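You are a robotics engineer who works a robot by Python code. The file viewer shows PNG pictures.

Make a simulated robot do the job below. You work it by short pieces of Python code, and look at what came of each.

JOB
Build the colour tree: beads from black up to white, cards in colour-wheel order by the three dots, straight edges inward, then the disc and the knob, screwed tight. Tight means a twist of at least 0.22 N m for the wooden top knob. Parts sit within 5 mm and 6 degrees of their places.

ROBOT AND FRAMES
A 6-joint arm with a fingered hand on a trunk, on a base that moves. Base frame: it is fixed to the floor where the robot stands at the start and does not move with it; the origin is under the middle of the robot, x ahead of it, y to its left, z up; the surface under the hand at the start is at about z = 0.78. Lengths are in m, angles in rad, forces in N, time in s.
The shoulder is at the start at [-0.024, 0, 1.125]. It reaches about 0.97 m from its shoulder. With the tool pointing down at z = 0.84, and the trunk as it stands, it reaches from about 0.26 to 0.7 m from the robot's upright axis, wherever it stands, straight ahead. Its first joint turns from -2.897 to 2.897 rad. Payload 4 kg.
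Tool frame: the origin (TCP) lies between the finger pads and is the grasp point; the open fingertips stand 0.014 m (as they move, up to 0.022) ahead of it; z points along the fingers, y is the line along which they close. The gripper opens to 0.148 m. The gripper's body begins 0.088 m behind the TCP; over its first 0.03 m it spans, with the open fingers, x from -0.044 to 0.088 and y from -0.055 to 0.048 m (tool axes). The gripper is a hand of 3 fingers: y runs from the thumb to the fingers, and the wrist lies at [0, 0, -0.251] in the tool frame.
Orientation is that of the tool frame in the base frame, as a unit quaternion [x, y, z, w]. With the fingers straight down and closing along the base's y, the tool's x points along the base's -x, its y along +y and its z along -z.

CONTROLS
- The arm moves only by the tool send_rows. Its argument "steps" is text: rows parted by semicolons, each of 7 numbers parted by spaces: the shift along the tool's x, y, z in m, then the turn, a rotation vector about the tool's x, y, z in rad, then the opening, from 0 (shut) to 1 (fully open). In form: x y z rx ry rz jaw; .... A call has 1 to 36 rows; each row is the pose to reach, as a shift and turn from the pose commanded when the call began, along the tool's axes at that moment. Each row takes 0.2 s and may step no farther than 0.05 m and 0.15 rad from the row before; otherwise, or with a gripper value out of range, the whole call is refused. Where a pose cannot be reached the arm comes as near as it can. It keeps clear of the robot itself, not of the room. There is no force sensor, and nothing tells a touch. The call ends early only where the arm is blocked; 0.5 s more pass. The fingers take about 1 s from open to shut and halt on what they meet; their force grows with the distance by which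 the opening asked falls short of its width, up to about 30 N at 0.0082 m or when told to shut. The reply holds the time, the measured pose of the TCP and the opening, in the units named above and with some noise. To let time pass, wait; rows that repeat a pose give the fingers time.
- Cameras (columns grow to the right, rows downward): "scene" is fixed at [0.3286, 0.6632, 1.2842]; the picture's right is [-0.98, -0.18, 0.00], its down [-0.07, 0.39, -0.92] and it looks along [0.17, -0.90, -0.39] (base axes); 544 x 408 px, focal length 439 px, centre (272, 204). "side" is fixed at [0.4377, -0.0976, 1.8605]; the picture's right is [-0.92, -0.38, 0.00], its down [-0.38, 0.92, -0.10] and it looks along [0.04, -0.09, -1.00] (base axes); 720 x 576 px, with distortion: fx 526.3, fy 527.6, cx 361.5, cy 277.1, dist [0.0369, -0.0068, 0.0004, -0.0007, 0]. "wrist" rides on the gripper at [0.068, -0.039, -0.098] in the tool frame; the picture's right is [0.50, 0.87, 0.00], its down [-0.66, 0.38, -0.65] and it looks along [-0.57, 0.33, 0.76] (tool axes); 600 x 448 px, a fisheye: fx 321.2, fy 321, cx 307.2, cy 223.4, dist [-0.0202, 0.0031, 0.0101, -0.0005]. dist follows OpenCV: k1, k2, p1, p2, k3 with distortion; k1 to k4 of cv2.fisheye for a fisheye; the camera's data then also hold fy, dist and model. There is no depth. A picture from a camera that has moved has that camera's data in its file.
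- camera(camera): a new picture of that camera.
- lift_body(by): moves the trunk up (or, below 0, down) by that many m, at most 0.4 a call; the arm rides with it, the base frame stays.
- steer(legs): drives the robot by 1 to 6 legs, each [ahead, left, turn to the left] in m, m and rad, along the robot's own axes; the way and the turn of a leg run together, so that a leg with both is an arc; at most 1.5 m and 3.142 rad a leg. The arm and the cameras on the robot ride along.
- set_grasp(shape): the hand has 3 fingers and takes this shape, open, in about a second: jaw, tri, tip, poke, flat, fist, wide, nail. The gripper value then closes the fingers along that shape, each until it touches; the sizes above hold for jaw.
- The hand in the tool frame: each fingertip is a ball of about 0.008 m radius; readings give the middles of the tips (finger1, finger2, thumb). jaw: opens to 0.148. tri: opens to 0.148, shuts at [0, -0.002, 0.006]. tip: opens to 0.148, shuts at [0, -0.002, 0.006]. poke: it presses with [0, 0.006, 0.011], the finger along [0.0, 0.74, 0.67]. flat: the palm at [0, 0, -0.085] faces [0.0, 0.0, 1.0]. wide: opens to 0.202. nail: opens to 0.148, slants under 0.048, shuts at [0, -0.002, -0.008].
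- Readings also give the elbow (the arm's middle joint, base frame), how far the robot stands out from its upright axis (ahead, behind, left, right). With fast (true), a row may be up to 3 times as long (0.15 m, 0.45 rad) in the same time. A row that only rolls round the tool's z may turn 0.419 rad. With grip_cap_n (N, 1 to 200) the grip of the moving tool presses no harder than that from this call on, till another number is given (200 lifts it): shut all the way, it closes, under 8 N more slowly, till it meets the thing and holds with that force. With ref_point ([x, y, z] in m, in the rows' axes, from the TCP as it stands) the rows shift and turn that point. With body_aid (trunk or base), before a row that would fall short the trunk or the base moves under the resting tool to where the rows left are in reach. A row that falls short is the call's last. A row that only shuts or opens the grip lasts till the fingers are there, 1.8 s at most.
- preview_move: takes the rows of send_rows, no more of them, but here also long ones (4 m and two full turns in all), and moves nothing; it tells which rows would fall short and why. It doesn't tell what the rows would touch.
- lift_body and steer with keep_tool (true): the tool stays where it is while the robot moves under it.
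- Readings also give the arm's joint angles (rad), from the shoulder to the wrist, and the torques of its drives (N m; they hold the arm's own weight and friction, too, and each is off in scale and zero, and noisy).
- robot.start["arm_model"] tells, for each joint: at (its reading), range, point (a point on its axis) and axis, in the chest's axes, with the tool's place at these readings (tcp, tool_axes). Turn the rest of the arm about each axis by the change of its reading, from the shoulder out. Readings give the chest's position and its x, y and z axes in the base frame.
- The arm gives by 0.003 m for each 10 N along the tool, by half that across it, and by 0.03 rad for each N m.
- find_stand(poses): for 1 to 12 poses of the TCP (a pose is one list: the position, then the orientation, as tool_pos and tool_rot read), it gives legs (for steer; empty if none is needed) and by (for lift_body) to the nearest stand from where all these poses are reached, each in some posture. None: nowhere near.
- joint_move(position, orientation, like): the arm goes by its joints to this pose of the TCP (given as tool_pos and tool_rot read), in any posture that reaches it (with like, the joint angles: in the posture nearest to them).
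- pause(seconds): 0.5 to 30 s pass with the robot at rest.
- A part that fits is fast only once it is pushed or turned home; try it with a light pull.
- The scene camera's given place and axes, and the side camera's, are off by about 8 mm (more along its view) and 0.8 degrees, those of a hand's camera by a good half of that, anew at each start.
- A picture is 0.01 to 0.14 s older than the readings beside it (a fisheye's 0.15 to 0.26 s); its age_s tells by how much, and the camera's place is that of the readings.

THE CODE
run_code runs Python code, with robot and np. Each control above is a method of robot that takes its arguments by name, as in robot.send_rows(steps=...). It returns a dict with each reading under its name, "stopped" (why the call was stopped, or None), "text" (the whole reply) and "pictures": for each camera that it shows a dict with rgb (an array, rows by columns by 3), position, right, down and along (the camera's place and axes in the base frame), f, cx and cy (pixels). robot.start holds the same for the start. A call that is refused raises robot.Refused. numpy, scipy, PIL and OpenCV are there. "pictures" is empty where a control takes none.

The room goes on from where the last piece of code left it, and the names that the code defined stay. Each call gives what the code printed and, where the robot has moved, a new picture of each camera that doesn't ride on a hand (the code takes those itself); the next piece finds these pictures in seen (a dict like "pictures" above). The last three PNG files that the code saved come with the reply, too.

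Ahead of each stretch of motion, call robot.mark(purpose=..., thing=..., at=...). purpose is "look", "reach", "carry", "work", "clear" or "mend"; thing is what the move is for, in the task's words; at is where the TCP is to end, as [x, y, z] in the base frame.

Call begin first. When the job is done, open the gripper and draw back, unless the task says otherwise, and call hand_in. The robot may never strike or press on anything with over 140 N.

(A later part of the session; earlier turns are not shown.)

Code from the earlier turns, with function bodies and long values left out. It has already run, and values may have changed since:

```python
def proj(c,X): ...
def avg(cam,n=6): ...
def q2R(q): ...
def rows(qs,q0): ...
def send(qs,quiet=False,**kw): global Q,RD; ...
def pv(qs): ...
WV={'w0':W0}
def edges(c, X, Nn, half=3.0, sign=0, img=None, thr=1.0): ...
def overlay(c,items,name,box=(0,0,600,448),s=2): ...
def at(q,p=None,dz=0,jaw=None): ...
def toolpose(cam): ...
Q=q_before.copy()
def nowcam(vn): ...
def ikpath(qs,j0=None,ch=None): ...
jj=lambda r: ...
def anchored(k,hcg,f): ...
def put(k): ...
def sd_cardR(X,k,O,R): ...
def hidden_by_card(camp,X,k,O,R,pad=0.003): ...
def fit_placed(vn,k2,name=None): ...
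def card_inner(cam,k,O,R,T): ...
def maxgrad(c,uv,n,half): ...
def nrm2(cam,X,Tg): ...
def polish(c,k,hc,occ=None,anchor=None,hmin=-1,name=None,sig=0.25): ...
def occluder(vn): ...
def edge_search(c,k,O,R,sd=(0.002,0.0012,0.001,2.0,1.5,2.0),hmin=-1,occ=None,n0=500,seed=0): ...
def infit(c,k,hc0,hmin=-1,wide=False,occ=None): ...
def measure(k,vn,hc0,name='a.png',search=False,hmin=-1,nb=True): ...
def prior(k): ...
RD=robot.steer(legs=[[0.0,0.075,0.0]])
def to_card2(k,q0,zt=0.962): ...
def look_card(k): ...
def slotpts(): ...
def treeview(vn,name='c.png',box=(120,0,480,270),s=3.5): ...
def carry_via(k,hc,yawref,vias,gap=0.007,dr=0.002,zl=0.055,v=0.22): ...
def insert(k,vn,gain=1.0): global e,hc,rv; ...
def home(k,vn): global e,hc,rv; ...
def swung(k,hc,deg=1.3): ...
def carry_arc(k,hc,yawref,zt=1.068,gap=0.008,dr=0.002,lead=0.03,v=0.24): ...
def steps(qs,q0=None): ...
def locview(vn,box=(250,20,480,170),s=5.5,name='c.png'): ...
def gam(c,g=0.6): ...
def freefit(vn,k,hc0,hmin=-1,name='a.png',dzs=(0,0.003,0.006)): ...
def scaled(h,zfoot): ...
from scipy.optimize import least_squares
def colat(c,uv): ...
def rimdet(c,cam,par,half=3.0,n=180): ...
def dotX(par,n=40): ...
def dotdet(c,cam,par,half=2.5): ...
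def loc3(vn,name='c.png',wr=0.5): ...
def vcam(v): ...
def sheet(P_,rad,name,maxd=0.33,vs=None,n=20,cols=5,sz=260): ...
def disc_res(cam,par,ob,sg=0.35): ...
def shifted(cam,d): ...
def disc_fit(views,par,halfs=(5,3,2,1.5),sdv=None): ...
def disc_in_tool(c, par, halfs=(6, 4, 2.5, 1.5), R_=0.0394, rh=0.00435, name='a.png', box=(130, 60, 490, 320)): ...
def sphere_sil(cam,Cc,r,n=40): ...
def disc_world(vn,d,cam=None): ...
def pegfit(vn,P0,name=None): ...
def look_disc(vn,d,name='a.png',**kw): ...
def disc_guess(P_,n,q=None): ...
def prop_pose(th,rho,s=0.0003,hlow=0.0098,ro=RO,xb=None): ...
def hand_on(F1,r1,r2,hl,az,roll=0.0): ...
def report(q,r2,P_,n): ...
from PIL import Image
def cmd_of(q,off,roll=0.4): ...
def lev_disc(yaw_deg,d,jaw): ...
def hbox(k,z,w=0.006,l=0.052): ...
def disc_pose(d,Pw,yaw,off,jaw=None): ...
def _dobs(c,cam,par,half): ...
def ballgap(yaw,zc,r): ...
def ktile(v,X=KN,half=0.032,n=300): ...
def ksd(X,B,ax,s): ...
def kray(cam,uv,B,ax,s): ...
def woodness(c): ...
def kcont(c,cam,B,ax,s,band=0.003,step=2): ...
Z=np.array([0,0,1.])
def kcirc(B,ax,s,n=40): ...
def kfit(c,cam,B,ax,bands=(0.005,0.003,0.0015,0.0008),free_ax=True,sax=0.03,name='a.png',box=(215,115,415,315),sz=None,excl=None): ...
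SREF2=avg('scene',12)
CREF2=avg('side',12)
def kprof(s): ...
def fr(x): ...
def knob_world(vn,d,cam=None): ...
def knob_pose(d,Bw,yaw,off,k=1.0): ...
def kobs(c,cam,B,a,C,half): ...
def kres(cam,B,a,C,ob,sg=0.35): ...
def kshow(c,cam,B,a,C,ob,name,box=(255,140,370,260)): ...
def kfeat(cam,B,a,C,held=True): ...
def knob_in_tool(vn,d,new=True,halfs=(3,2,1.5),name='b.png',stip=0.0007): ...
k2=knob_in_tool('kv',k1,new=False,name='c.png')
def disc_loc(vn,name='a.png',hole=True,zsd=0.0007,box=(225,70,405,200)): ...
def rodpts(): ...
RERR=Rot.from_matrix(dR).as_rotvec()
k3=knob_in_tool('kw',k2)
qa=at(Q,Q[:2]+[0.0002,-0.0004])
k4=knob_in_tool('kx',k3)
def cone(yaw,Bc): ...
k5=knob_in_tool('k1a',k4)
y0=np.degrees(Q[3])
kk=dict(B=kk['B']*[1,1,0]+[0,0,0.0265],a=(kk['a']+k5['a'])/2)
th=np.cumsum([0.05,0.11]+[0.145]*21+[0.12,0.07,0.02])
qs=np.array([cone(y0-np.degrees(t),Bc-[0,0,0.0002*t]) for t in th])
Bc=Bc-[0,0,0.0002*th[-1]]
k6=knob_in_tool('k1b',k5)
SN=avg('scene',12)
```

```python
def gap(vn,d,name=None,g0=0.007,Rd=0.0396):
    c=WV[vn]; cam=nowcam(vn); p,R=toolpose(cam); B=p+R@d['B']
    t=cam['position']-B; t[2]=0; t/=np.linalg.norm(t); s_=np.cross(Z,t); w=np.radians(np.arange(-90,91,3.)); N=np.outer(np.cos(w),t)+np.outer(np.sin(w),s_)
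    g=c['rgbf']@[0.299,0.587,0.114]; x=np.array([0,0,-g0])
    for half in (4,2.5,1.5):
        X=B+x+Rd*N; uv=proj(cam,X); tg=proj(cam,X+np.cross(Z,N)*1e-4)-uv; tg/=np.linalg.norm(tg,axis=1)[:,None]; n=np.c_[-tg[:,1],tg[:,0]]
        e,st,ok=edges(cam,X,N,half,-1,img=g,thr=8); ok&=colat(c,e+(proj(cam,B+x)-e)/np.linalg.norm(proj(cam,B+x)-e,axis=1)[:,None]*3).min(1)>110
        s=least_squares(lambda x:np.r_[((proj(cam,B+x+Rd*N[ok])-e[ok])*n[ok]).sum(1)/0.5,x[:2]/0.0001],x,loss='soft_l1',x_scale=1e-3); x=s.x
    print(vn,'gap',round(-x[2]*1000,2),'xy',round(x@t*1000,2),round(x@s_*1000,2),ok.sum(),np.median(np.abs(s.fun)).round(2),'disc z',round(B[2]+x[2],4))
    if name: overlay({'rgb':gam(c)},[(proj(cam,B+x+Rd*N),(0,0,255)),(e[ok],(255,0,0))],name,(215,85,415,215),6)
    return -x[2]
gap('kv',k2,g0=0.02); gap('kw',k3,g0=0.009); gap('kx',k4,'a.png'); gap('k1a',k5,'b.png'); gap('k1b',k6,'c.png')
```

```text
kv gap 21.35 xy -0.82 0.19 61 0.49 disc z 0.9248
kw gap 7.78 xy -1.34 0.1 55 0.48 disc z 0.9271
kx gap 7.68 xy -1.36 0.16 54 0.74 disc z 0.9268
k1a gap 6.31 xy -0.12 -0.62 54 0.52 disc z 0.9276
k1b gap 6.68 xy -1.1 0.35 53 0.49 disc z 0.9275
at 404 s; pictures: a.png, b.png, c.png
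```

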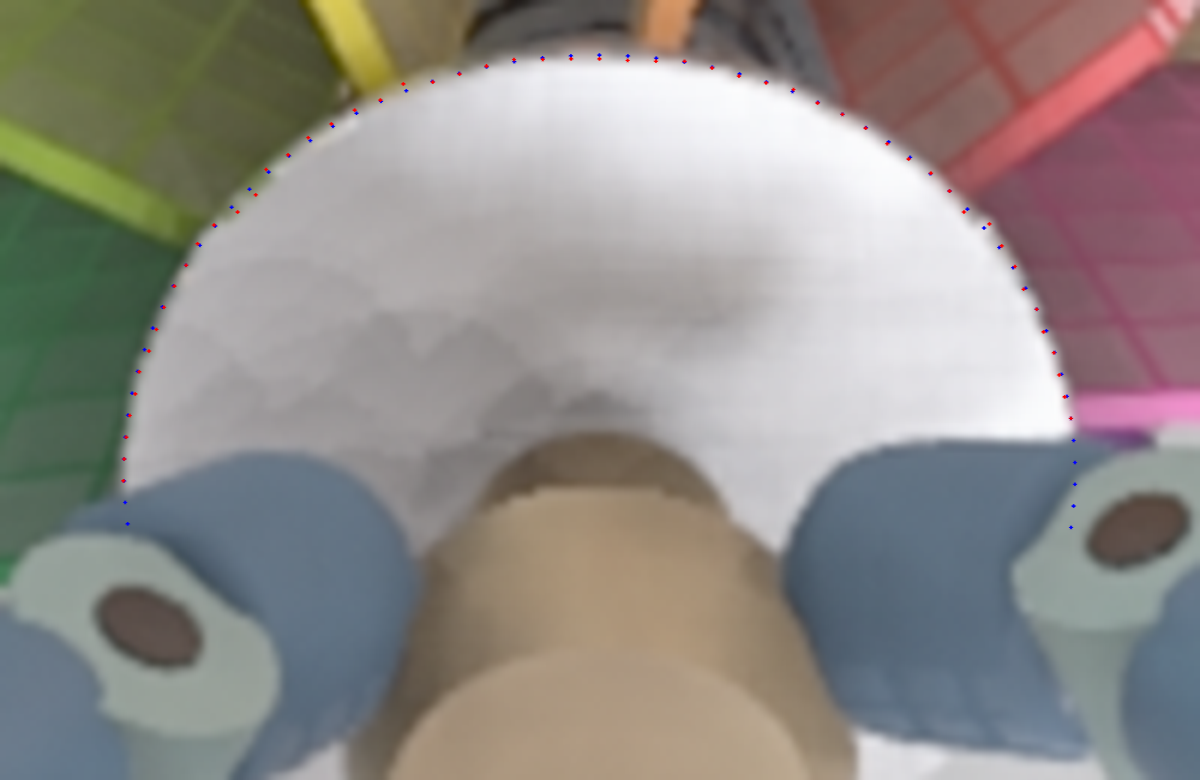

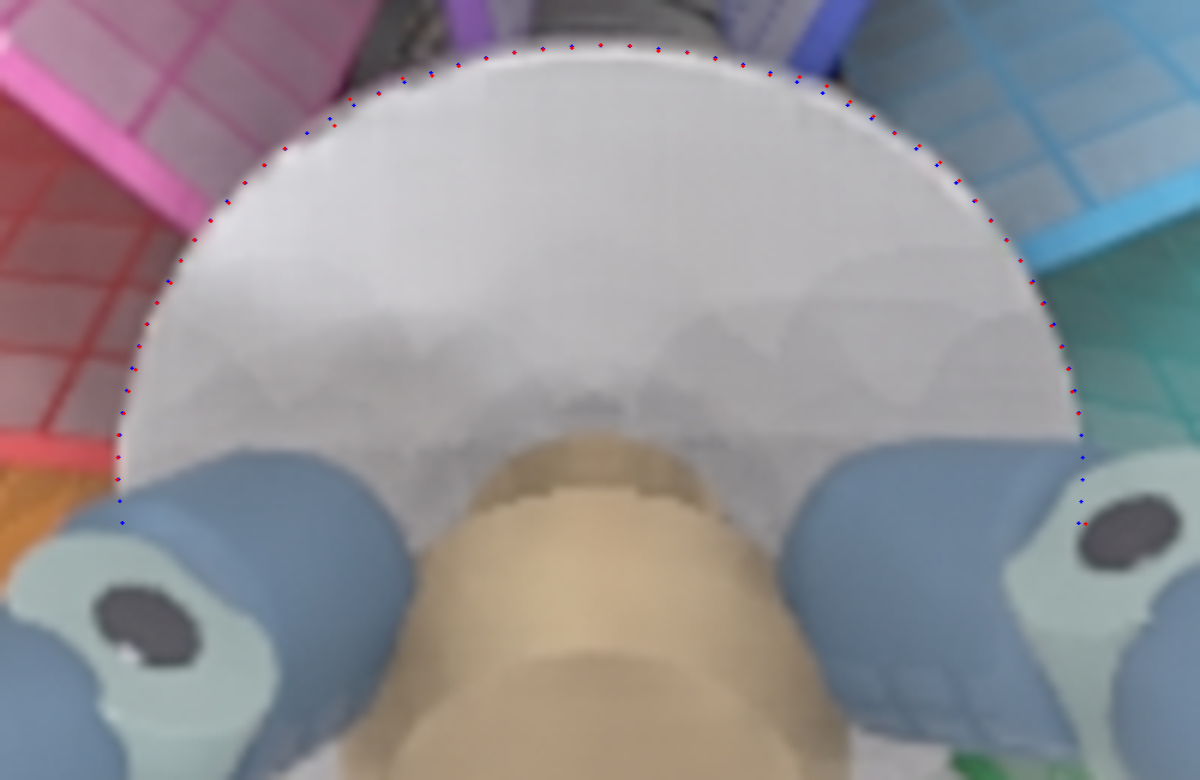

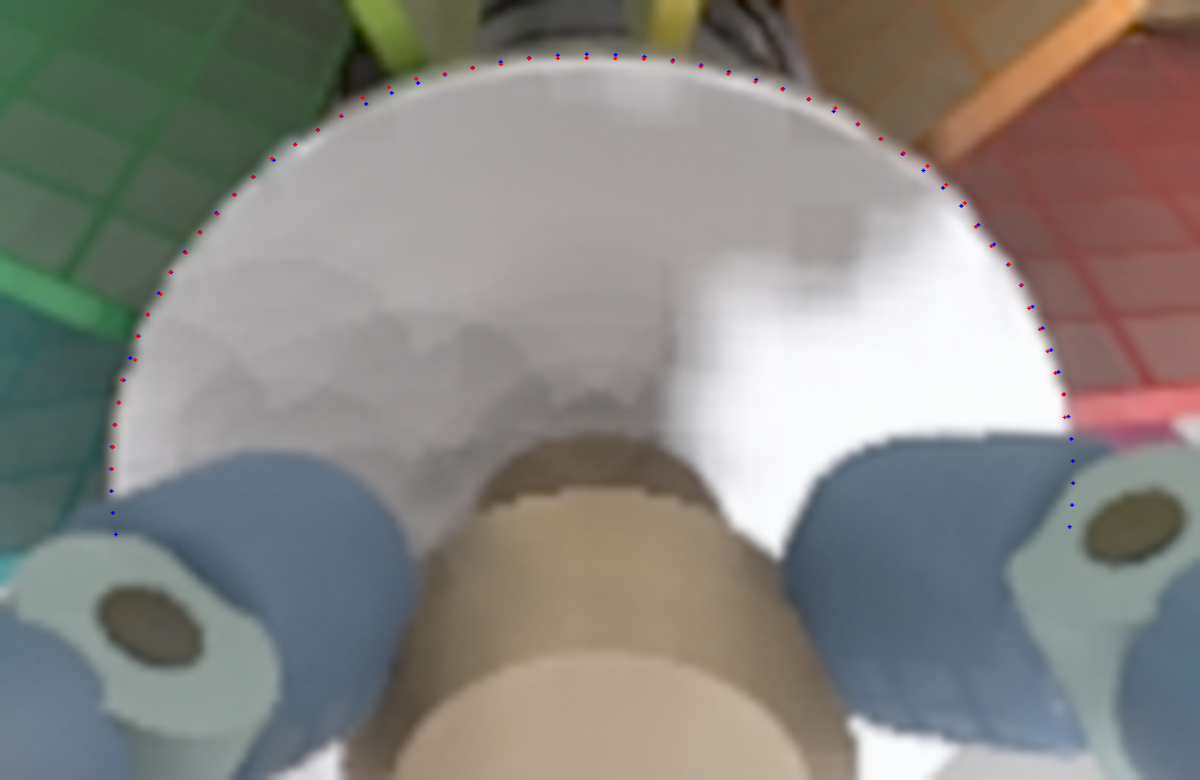

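```python
JO=jj(0.031); JC=0.030/0.148
def roll_rows(q0,ang,dz=0.0,mx=0.415,ramp=(0.12,0.28)):
    a=abs(ang); r=list(ramp); n=int(np.ceil((a-2*sum(r))/mx)); st=np.array(r+[(a-2*sum(r))/n]*n+r[::-1]); cum=np.cumsum(st); out=[]
    R0=q2R(q0)
    for t in cum:
        q=q0.copy(); q[3]-=np.sign(ang)*t; q[:3]=q0[:3]+R0[:,2]*dz*t/a; out.append(q)
    return np.array(out)
qv=Q.copy(); qv[:3]=[0.2924+0.0012,-0.3226-0.0021,0.9613]; qv[4:6]=-RERR[:2]; qv[6]=JO
o1=at(Q,jaw=JO); o2=(o1+qv)/2; o2[3]=Q[3]+0.06; qv[3]=Q[3]+0.20
back=roll_rows(qv,-(5.77-0.20),ramp=(0.25,)); 
last=back[-1].copy(); print(ikpath(np.vstack([o1,o2,qv,back]),np.array(RD['joint angles']))[-1].round(3))
qs=np.vstack([o1,o2,qv,back]); print(len(qs),pv(qs)); print(rows(qs,Q).split('; ')[3:6])
try:
    send(qs)
    k7=knob_in_tool('k2o',dict(B=np.array([0,0,0.029]),a=np.array([0,0,-1.])),stip=0.003,halfs=(4,2.5,1.5)); knob_world('k2o',k7); gap('k2o',k7)
except robot.Refused as e: print('REFUSED',e)
```

```text
[ 0.861  0.219  0.     2.212  0.173  0.636 -2.945  0.   ]
18 every row is in reach
['0.001614 -0.000385 -0.003820 -0.028180 -0.028945 -0.449940 0.310811', '0.001614 -0.000385 -0.003820 -0.022508 -0.034580 -0.839886 0.310811', '0.001614 -0.000385 -0.003820 -0.015917 -0.039620 -1.229827 0.310811']
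t=408.9 pos=[ 0.2936 -0.3223  0.9625] yaw=21.4 tilt=[-0.2 -0. ] err_mm=[0.  2.4 1.2] w=0.0465 stop=None
   tips [[0.0254, 0.0146, 0.0063], [-0.0263, 0.0146, 0.0067], [0.0005, -0.0296, 0.0062]] j [0.857, 0.213, 0.0, 2.222, 0.168, 0.625, -2.934] tq [1.58, -12.66, -0.65, -5.94, 0.1, 0.03, 0.05]
k2o in tool: head [0.9  0.64 2.83] base [ 0.84  0.69 27.83] tilt [ 0.14 -0.11] tips centre [-0.5  0. ] [(17, 0.07), (17, 0.75), (14, 0.35), (32, 0.38)]
  world base [ 0.2921 -0.3222  0.9341] tilt [-0.04  0.04] tool-cmd [-0.4  2.3  0.6]
k2o gap 5.08 xy -0.99 0.23 46 0.64 disc z 0.929
at 409 s; pictures: scene, side, b.png
```

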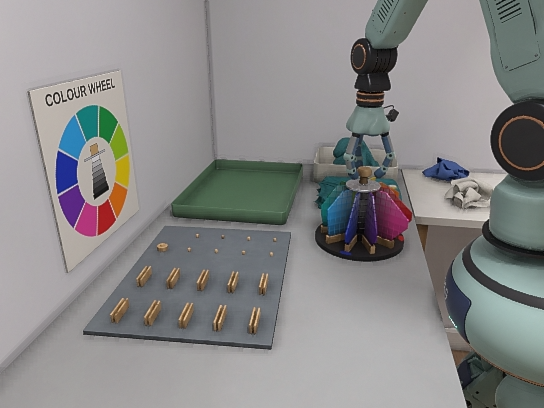

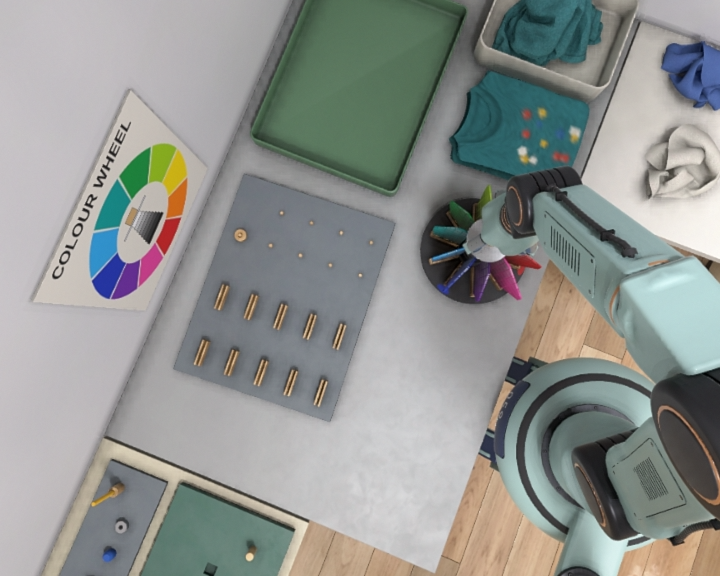

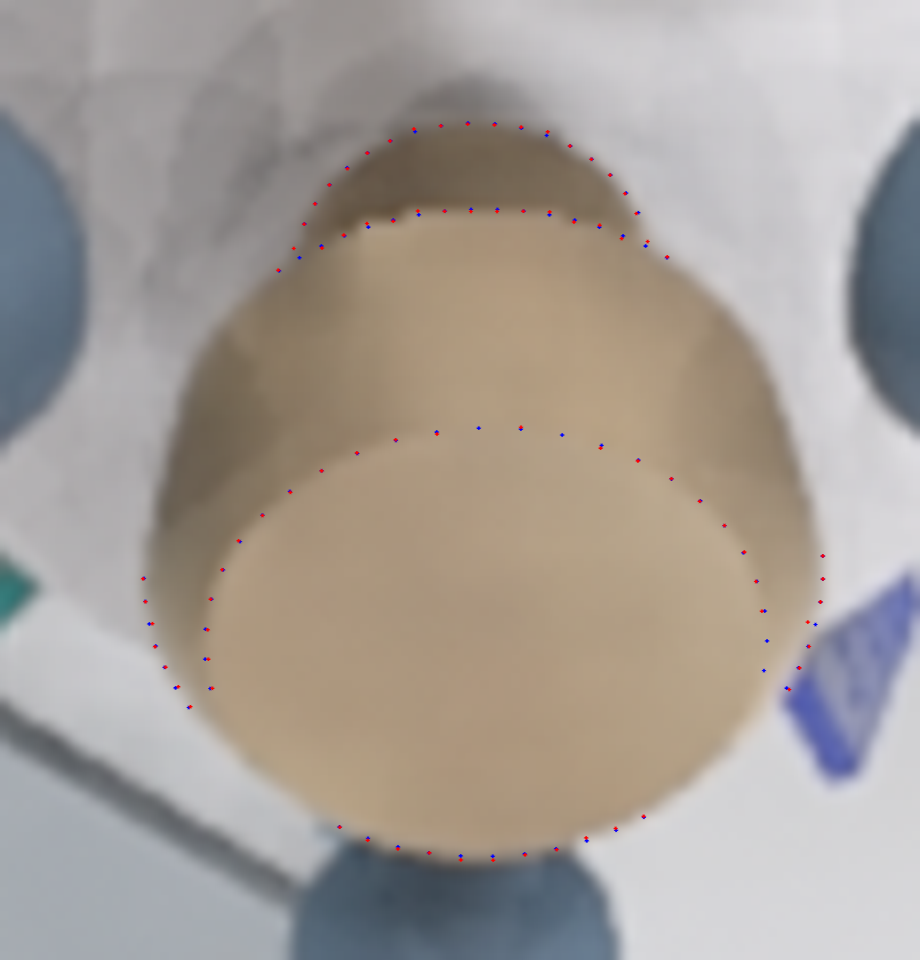

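```python
GAPS=[]
c1=at(Q,Q[:2]+[-0.0006,0],jaw=JC)
fw=roll_rows(c1,5.80,dz=0.00115)
qs=np.vstack([c1,c1,fw]); print(len(qs),pv(qs))
try:
    send(qs,grip_cap_n=9)
    k8=knob_in_tool('k2e',k7); knob_world('k2e',k8); gap('k2e',k8,'a.png',g0=0.005)
except robot.Refused as e: print('REFUSED',e)
```

```text
19 every row is in reach
t=413.7 pos=[ 0.2921 -0.322   0.96  ] yaw=-311.2 tilt=[0. 0.] err_mm=[-0.9  2.7 -0.2] w=0.034 stop=None
   tips [[0.0197, 0.0106, 0.0043], [-0.0202, 0.0109, 0.0048], [-0.0006, -0.0223, 0.005]] j [0.859, 0.213, 0.0, 2.225, 0.173, 0.62, 2.866] tq [1.5, -13.69, -1.01, -6.4, 0.15, -0.04, 0.09]
k2e in tool: head [0.46 0.07 2.29] base [ 0.39  0.13 27.28] tilt [ 0.15 -0.13] tips centre [-0.3  0.2] [(17, 0.37), (17, 0.38), (14, 1.02), (34, 0.32)]
  world base [ 0.2916 -0.3225  0.9327] tilt [-0.07 -0.16] tool-cmd [-1.1  2.5 -0.2]
k2e gap 5.25 xy -1.02 0.36 50 0.41 disc z 0.9274
at 414 s; pictures: scene, side, b.png, a.png
```

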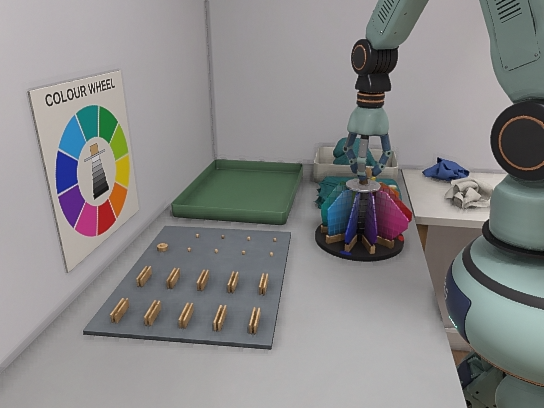

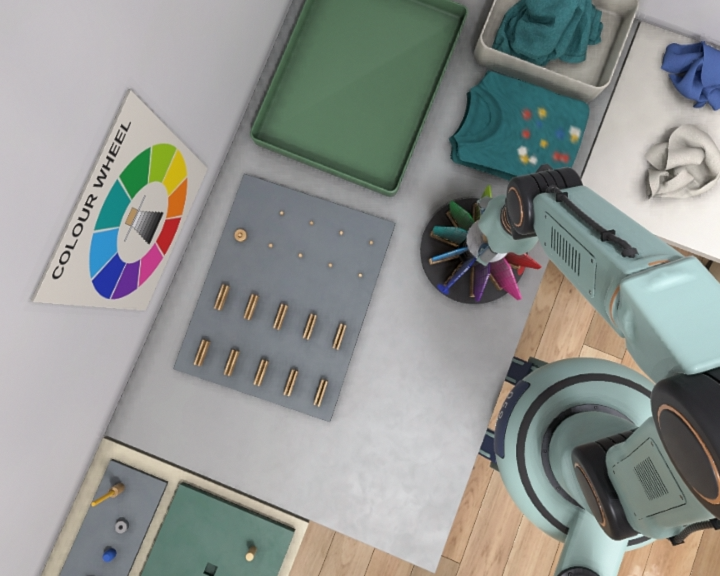

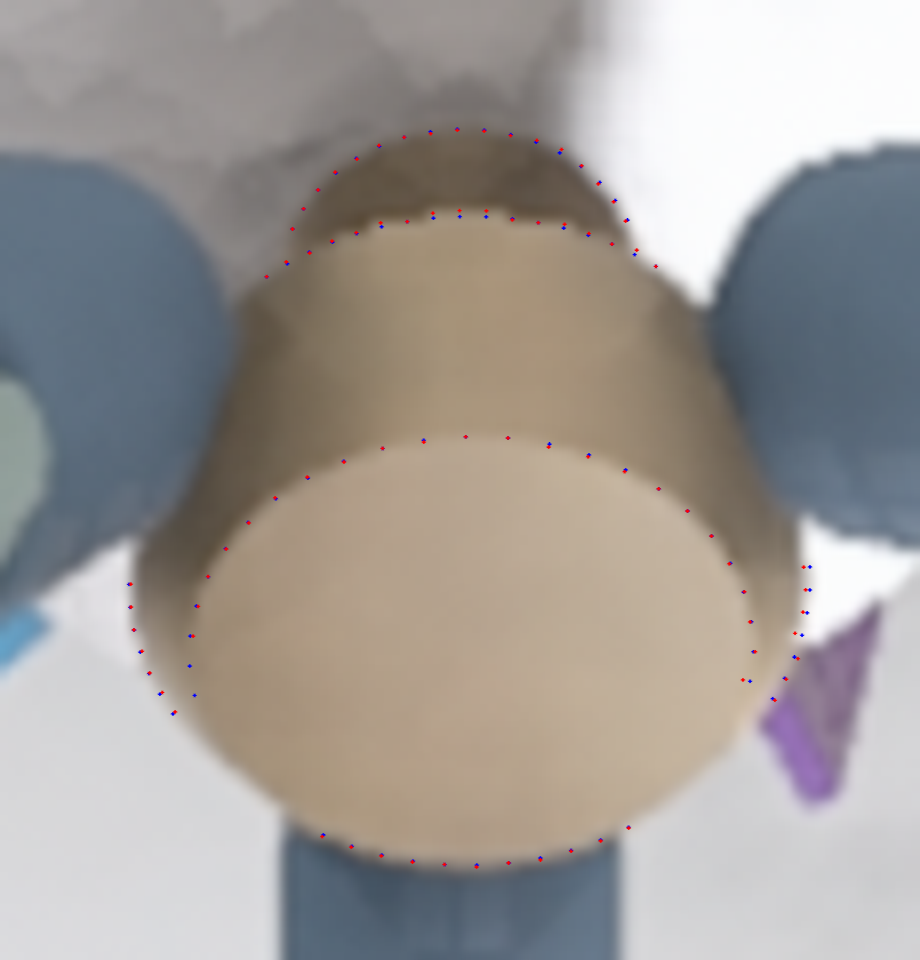

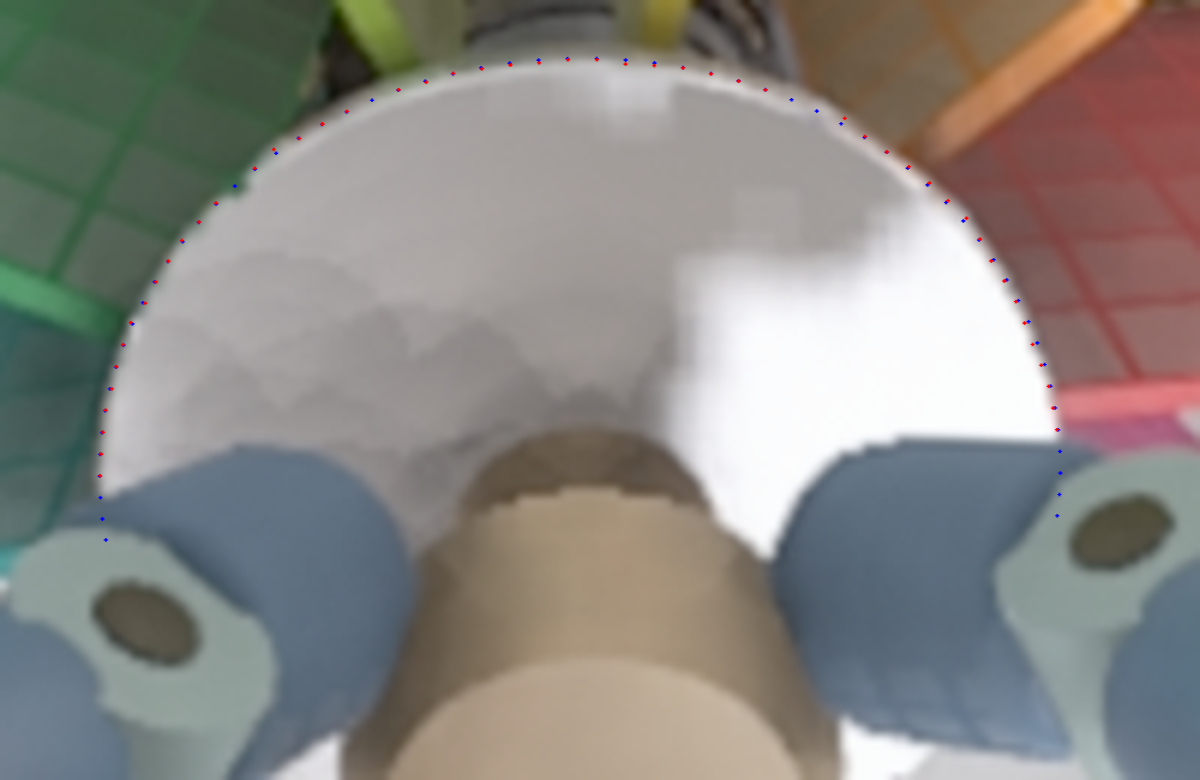

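```python
def cycle(ang=5.80,up=0.0,cap=9,jc=None,back=None,feed=0.00021):
    o=at(Q,jaw=JO); bk=roll_rows(o,-(back if back is not None else RD['joint angles'][6]+2.935),dz=-up,ramp=(0.22,))
    c1=at(bk[-1],jaw=JC if jc is None else jc); fw=roll_rows(c1,ang,dz=feed*ang,ramp=(0.18,)) if ang>0.8 else np.zeros((0,7))
    qs=np.vstack([o,bk,c1,fw]); print(len(qs),'rows'); send(qs,grip_cap_n=cap)
cycle(up=0.001)
k9=knob_in_tool('k3e',k8); knob_world('k3e',k9); gap('k3e',k9,'a.png',g0=0.004)
SN=avg('scene',12); Image.fromarray(gam(SN)).crop((340,158,386,196)).resize((1012,836),Image.BICUBIC).save('c.png')
```

```text
33 rows
t=422.5 pos=[ 0.2918 -0.3217  0.9595] yaw=-311.1 tilt=[-0.1 -0. ] err_mm=[-1.2  3.  -0.4] w=0.0328 stop=None
   tips [[0.0193, 0.011, 0.0055], [-0.0202, 0.0109, 0.0048], [0.0004, -0.023, 0.0045]] j [0.859, 0.215, 0.0, 2.227, 0.171, 0.62, 2.862] tq [1.8, -13.97, -0.76, -6.45, 0.1, -0.04, 0.07]
k3e in tool: head [ 0.31 -0.37  3.21] base [ 0.21 -0.36 28.21] tilt [ 0.24 -0.03] tips centre [-0.4 -0.3] [(17, 0.34), (17, 0.4), (14, 1.05), (35, 0.38)]
  world base [ 0.2918 -0.3215  0.9314] tilt [-0.14 -0.11] tool-cmd [-1.3  3.7 -0.3]
k3e gap 3.25 xy -1.01 0.32 53 0.5 disc z 0.9282
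at 422 s; pictures: scene, side, b.png, a.png, c.png
```

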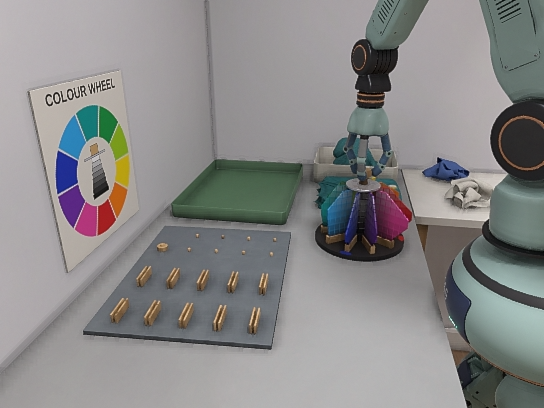

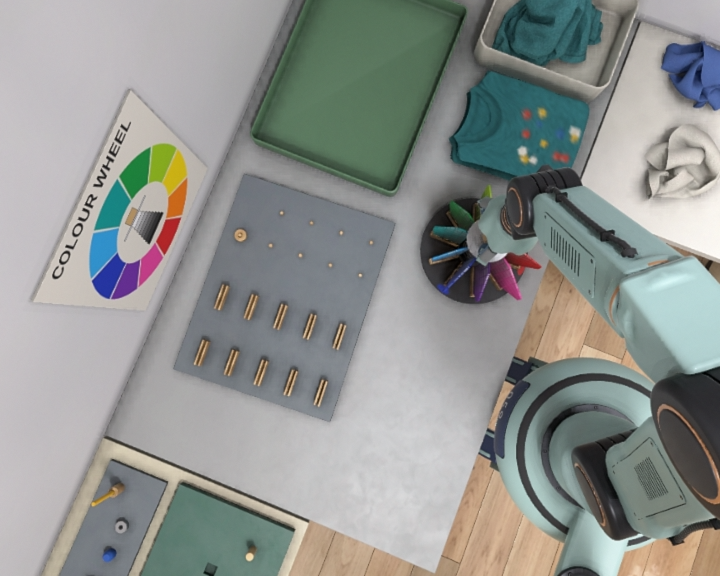

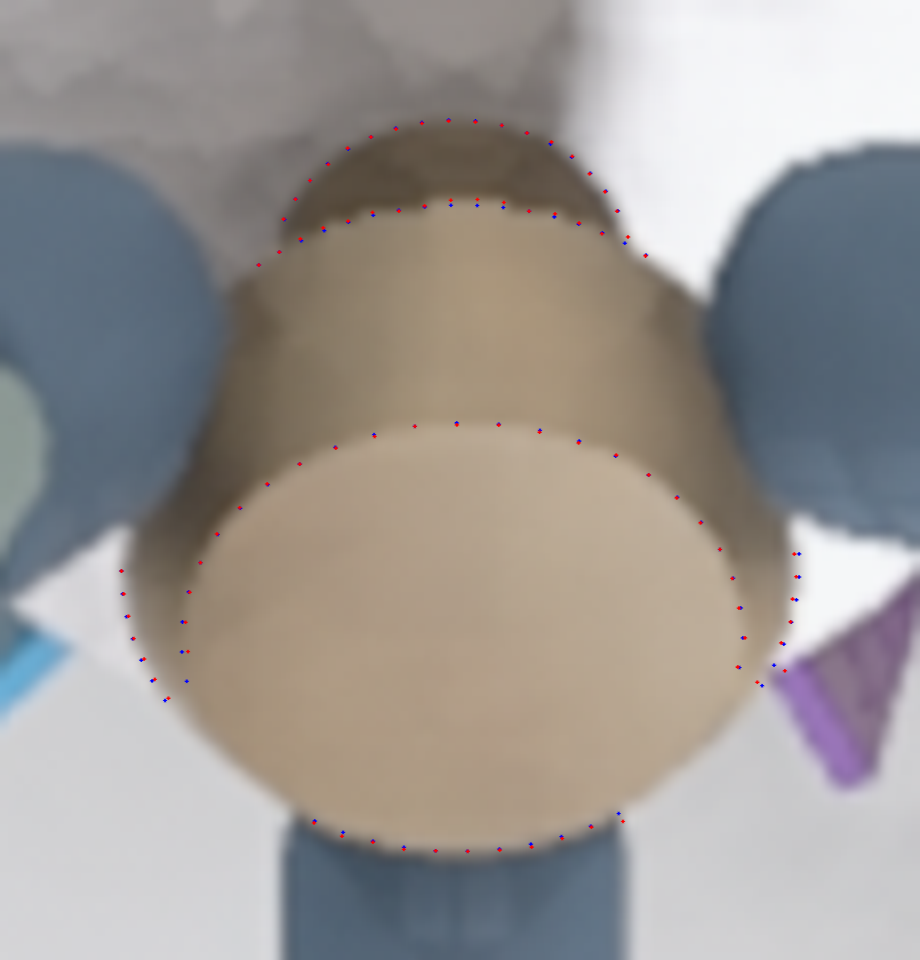

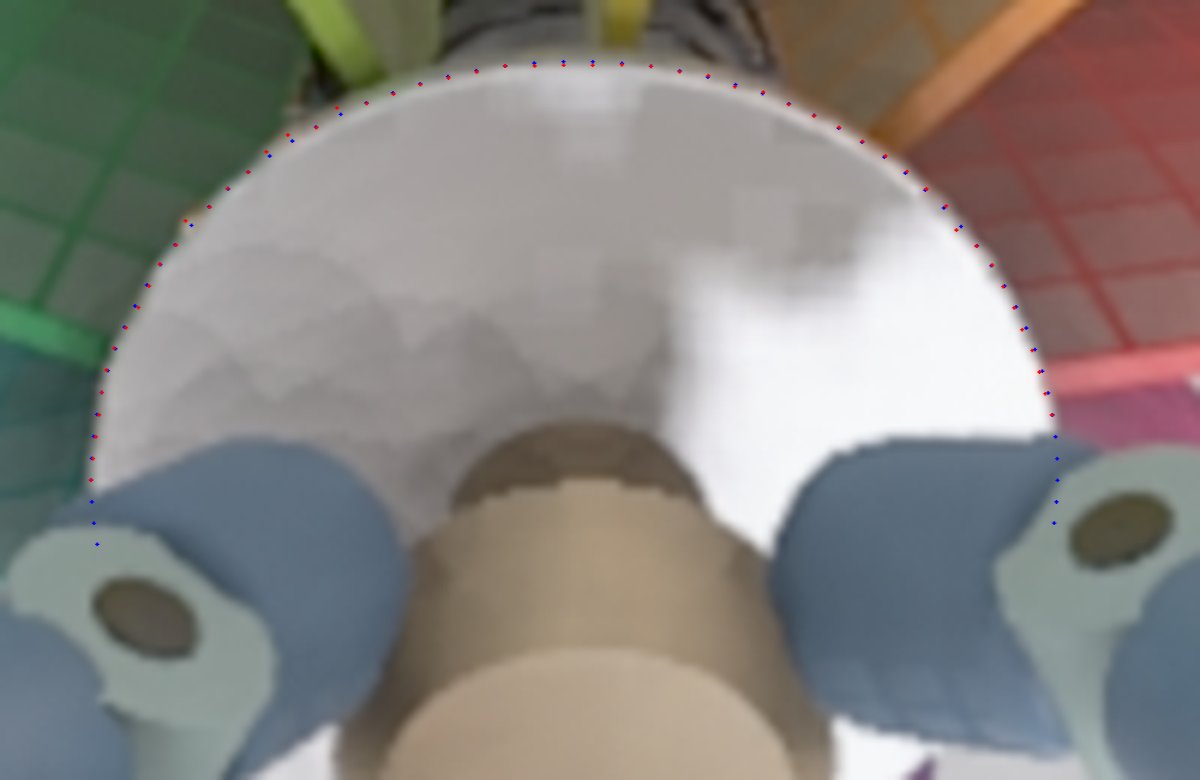

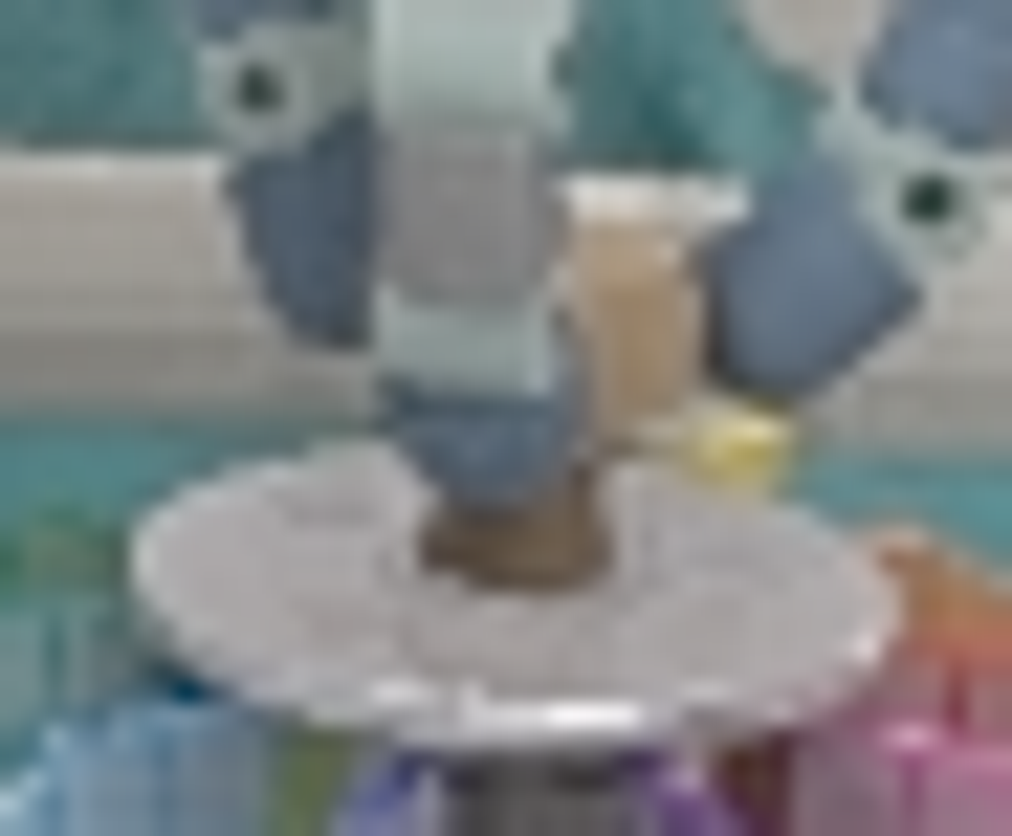

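```python
CN=avg('side',12)
Image.fromarray(np.hstack([np.array(Image.fromarray(gam(s)).crop((410,175,550,315)).resize((770,770),Image.BICUBIC)) for s in (CREF2,CN)])).save('a.png')
Image.fromarray(np.vstack([np.array(Image.fromarray(gam(s)).crop((305,170,425,270)).resize((1080,900),Image.BICUBIC))[250:] for s in (SREF2,SN)])).save('b.png')
Image.fromarray(np.hstack([np.array(Image.fromarray(gam(WV[s])).crop((130,0,490,200)).resize((900,500),Image.BICUBIC)) for s in ('k2e','k3e')])).save('c.png')
```

```text
at 422 s; pictures: a.png, b.png, c.png
```

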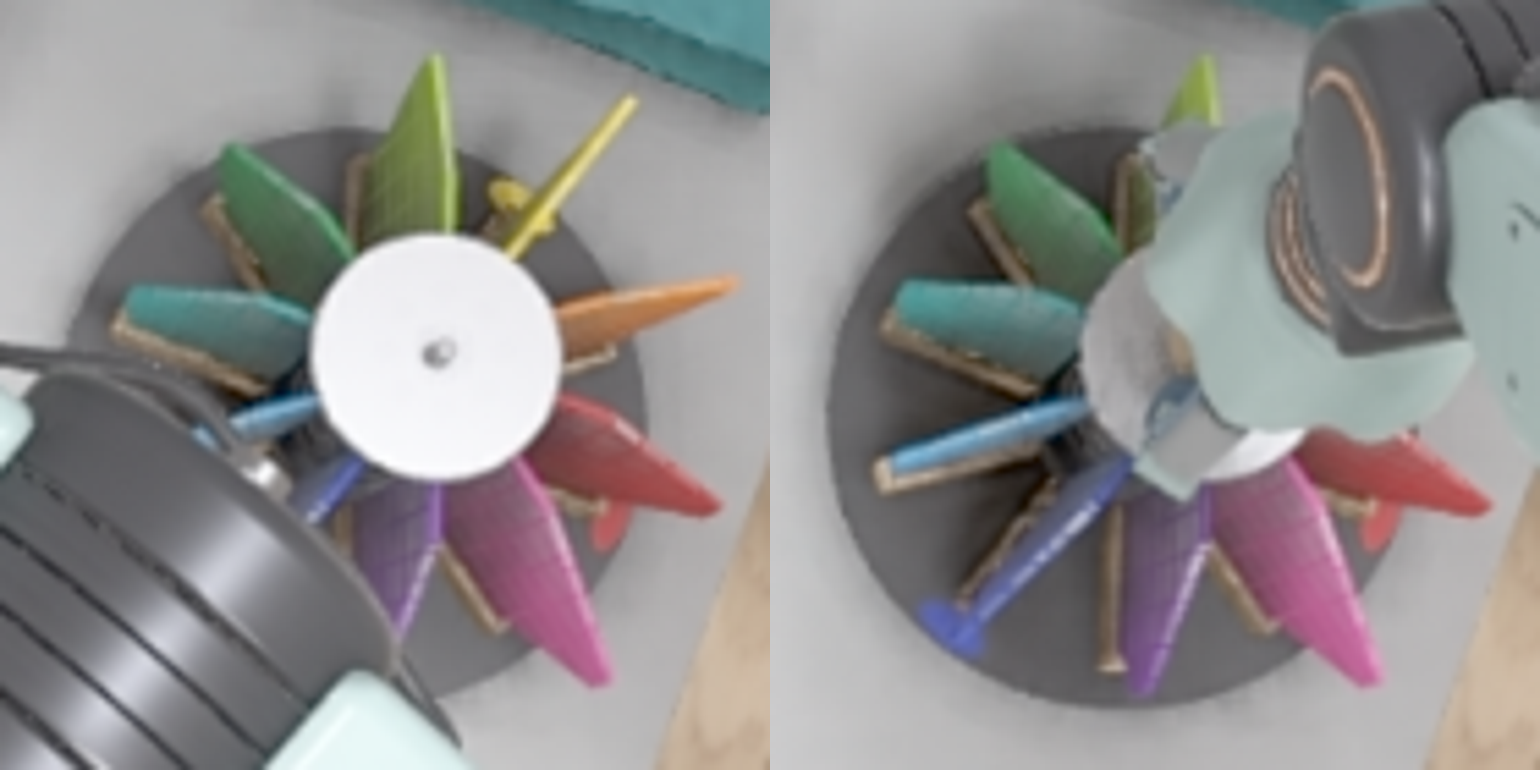

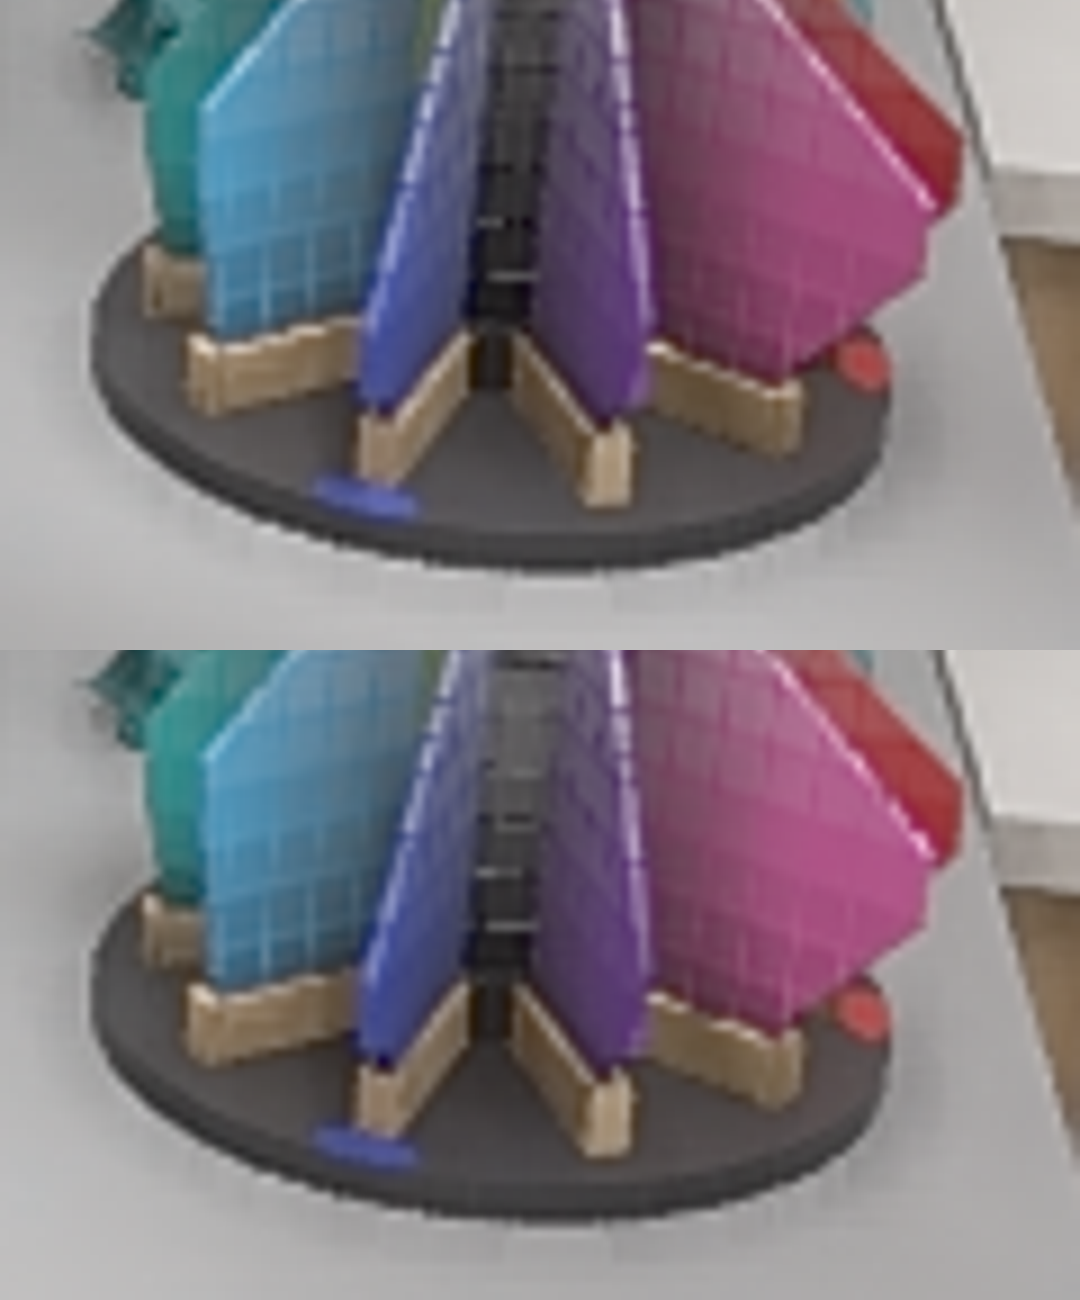

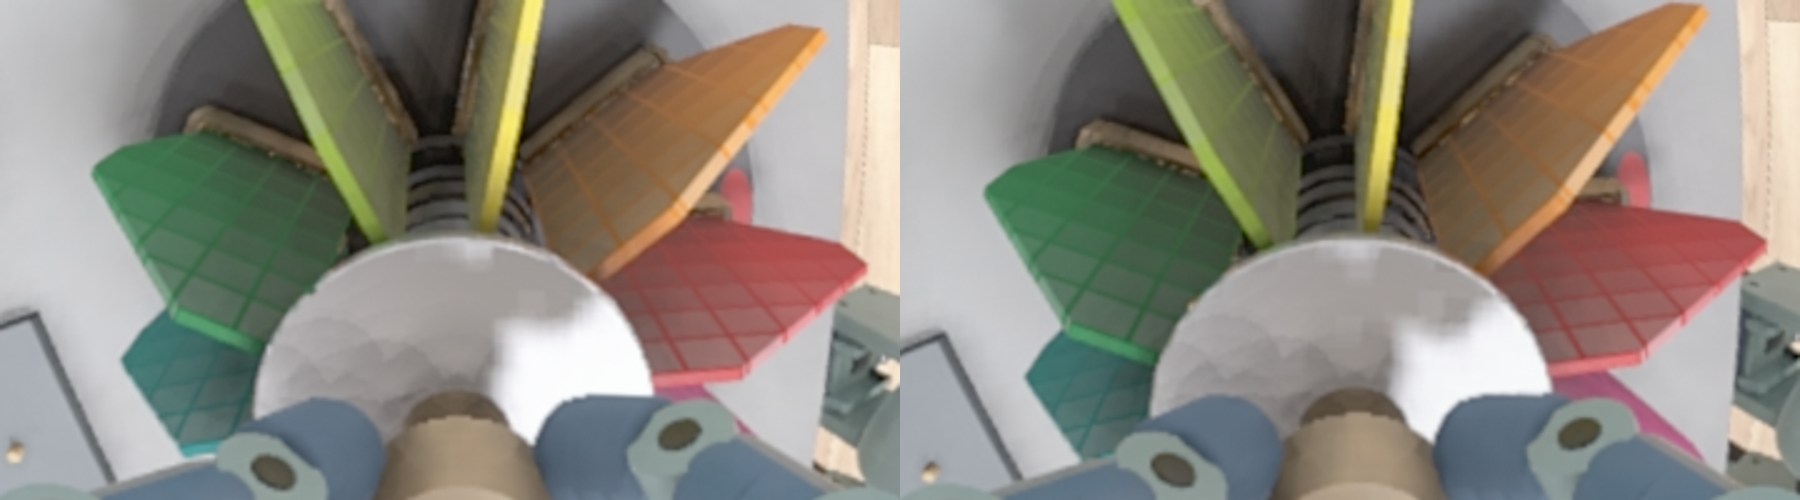

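```python
cycle(up=0.0003,feed=0.00025)
k10=knob_in_tool('k4e',k9); knob_world('k4e',k10); gap('k4e',k10,'a.png',g0=0.002)
SN=avg('scene',12); Image.fromarray(gam(SN)).crop((340,158,386,196)).resize((1012,836),Image.BICUBIC).save('c.png'); print(WV['k4e']['age_s'])
```

```text
33 rows
t=431.1 pos=[ 0.2914 -0.3235  0.9586] yaw=-311.2 tilt=[-0.1 -0. ] err_mm=[-1.6  1.2 -0.2] w=0.0344 stop=None
   tips [[0.019, 0.0099, 0.0051], [-0.0202, 0.0109, 0.0048], [0.0004, -0.023, 0.0045]] j [0.859, 0.218, 0.0, 2.225, 0.173, 0.618, 2.866] tq [1.49, -13.14, -0.53, -5.78, 0.11, -0.01, 0.02]
k4e in tool: head [-0.08 -0.18  3.37] base [-0.25 -0.14 28.37] tilt [ 0.38 -0.1 ] tips centre [-0.9 -0.6] [(17, 0.33), (17, 0.35), (14, 0.9), (35, 0.36)]
  world base [ 0.2918 -0.3229  0.9301] tilt [-0.16 -0.27] tool-cmd [-1.5  1.7 -0.3]
k4e gap 2.25 xy -0.98 0.27 50 0.57 disc z 0.9279
0.211
at 431 s; pictures: scene, side, b.png, a.png, c.png
```

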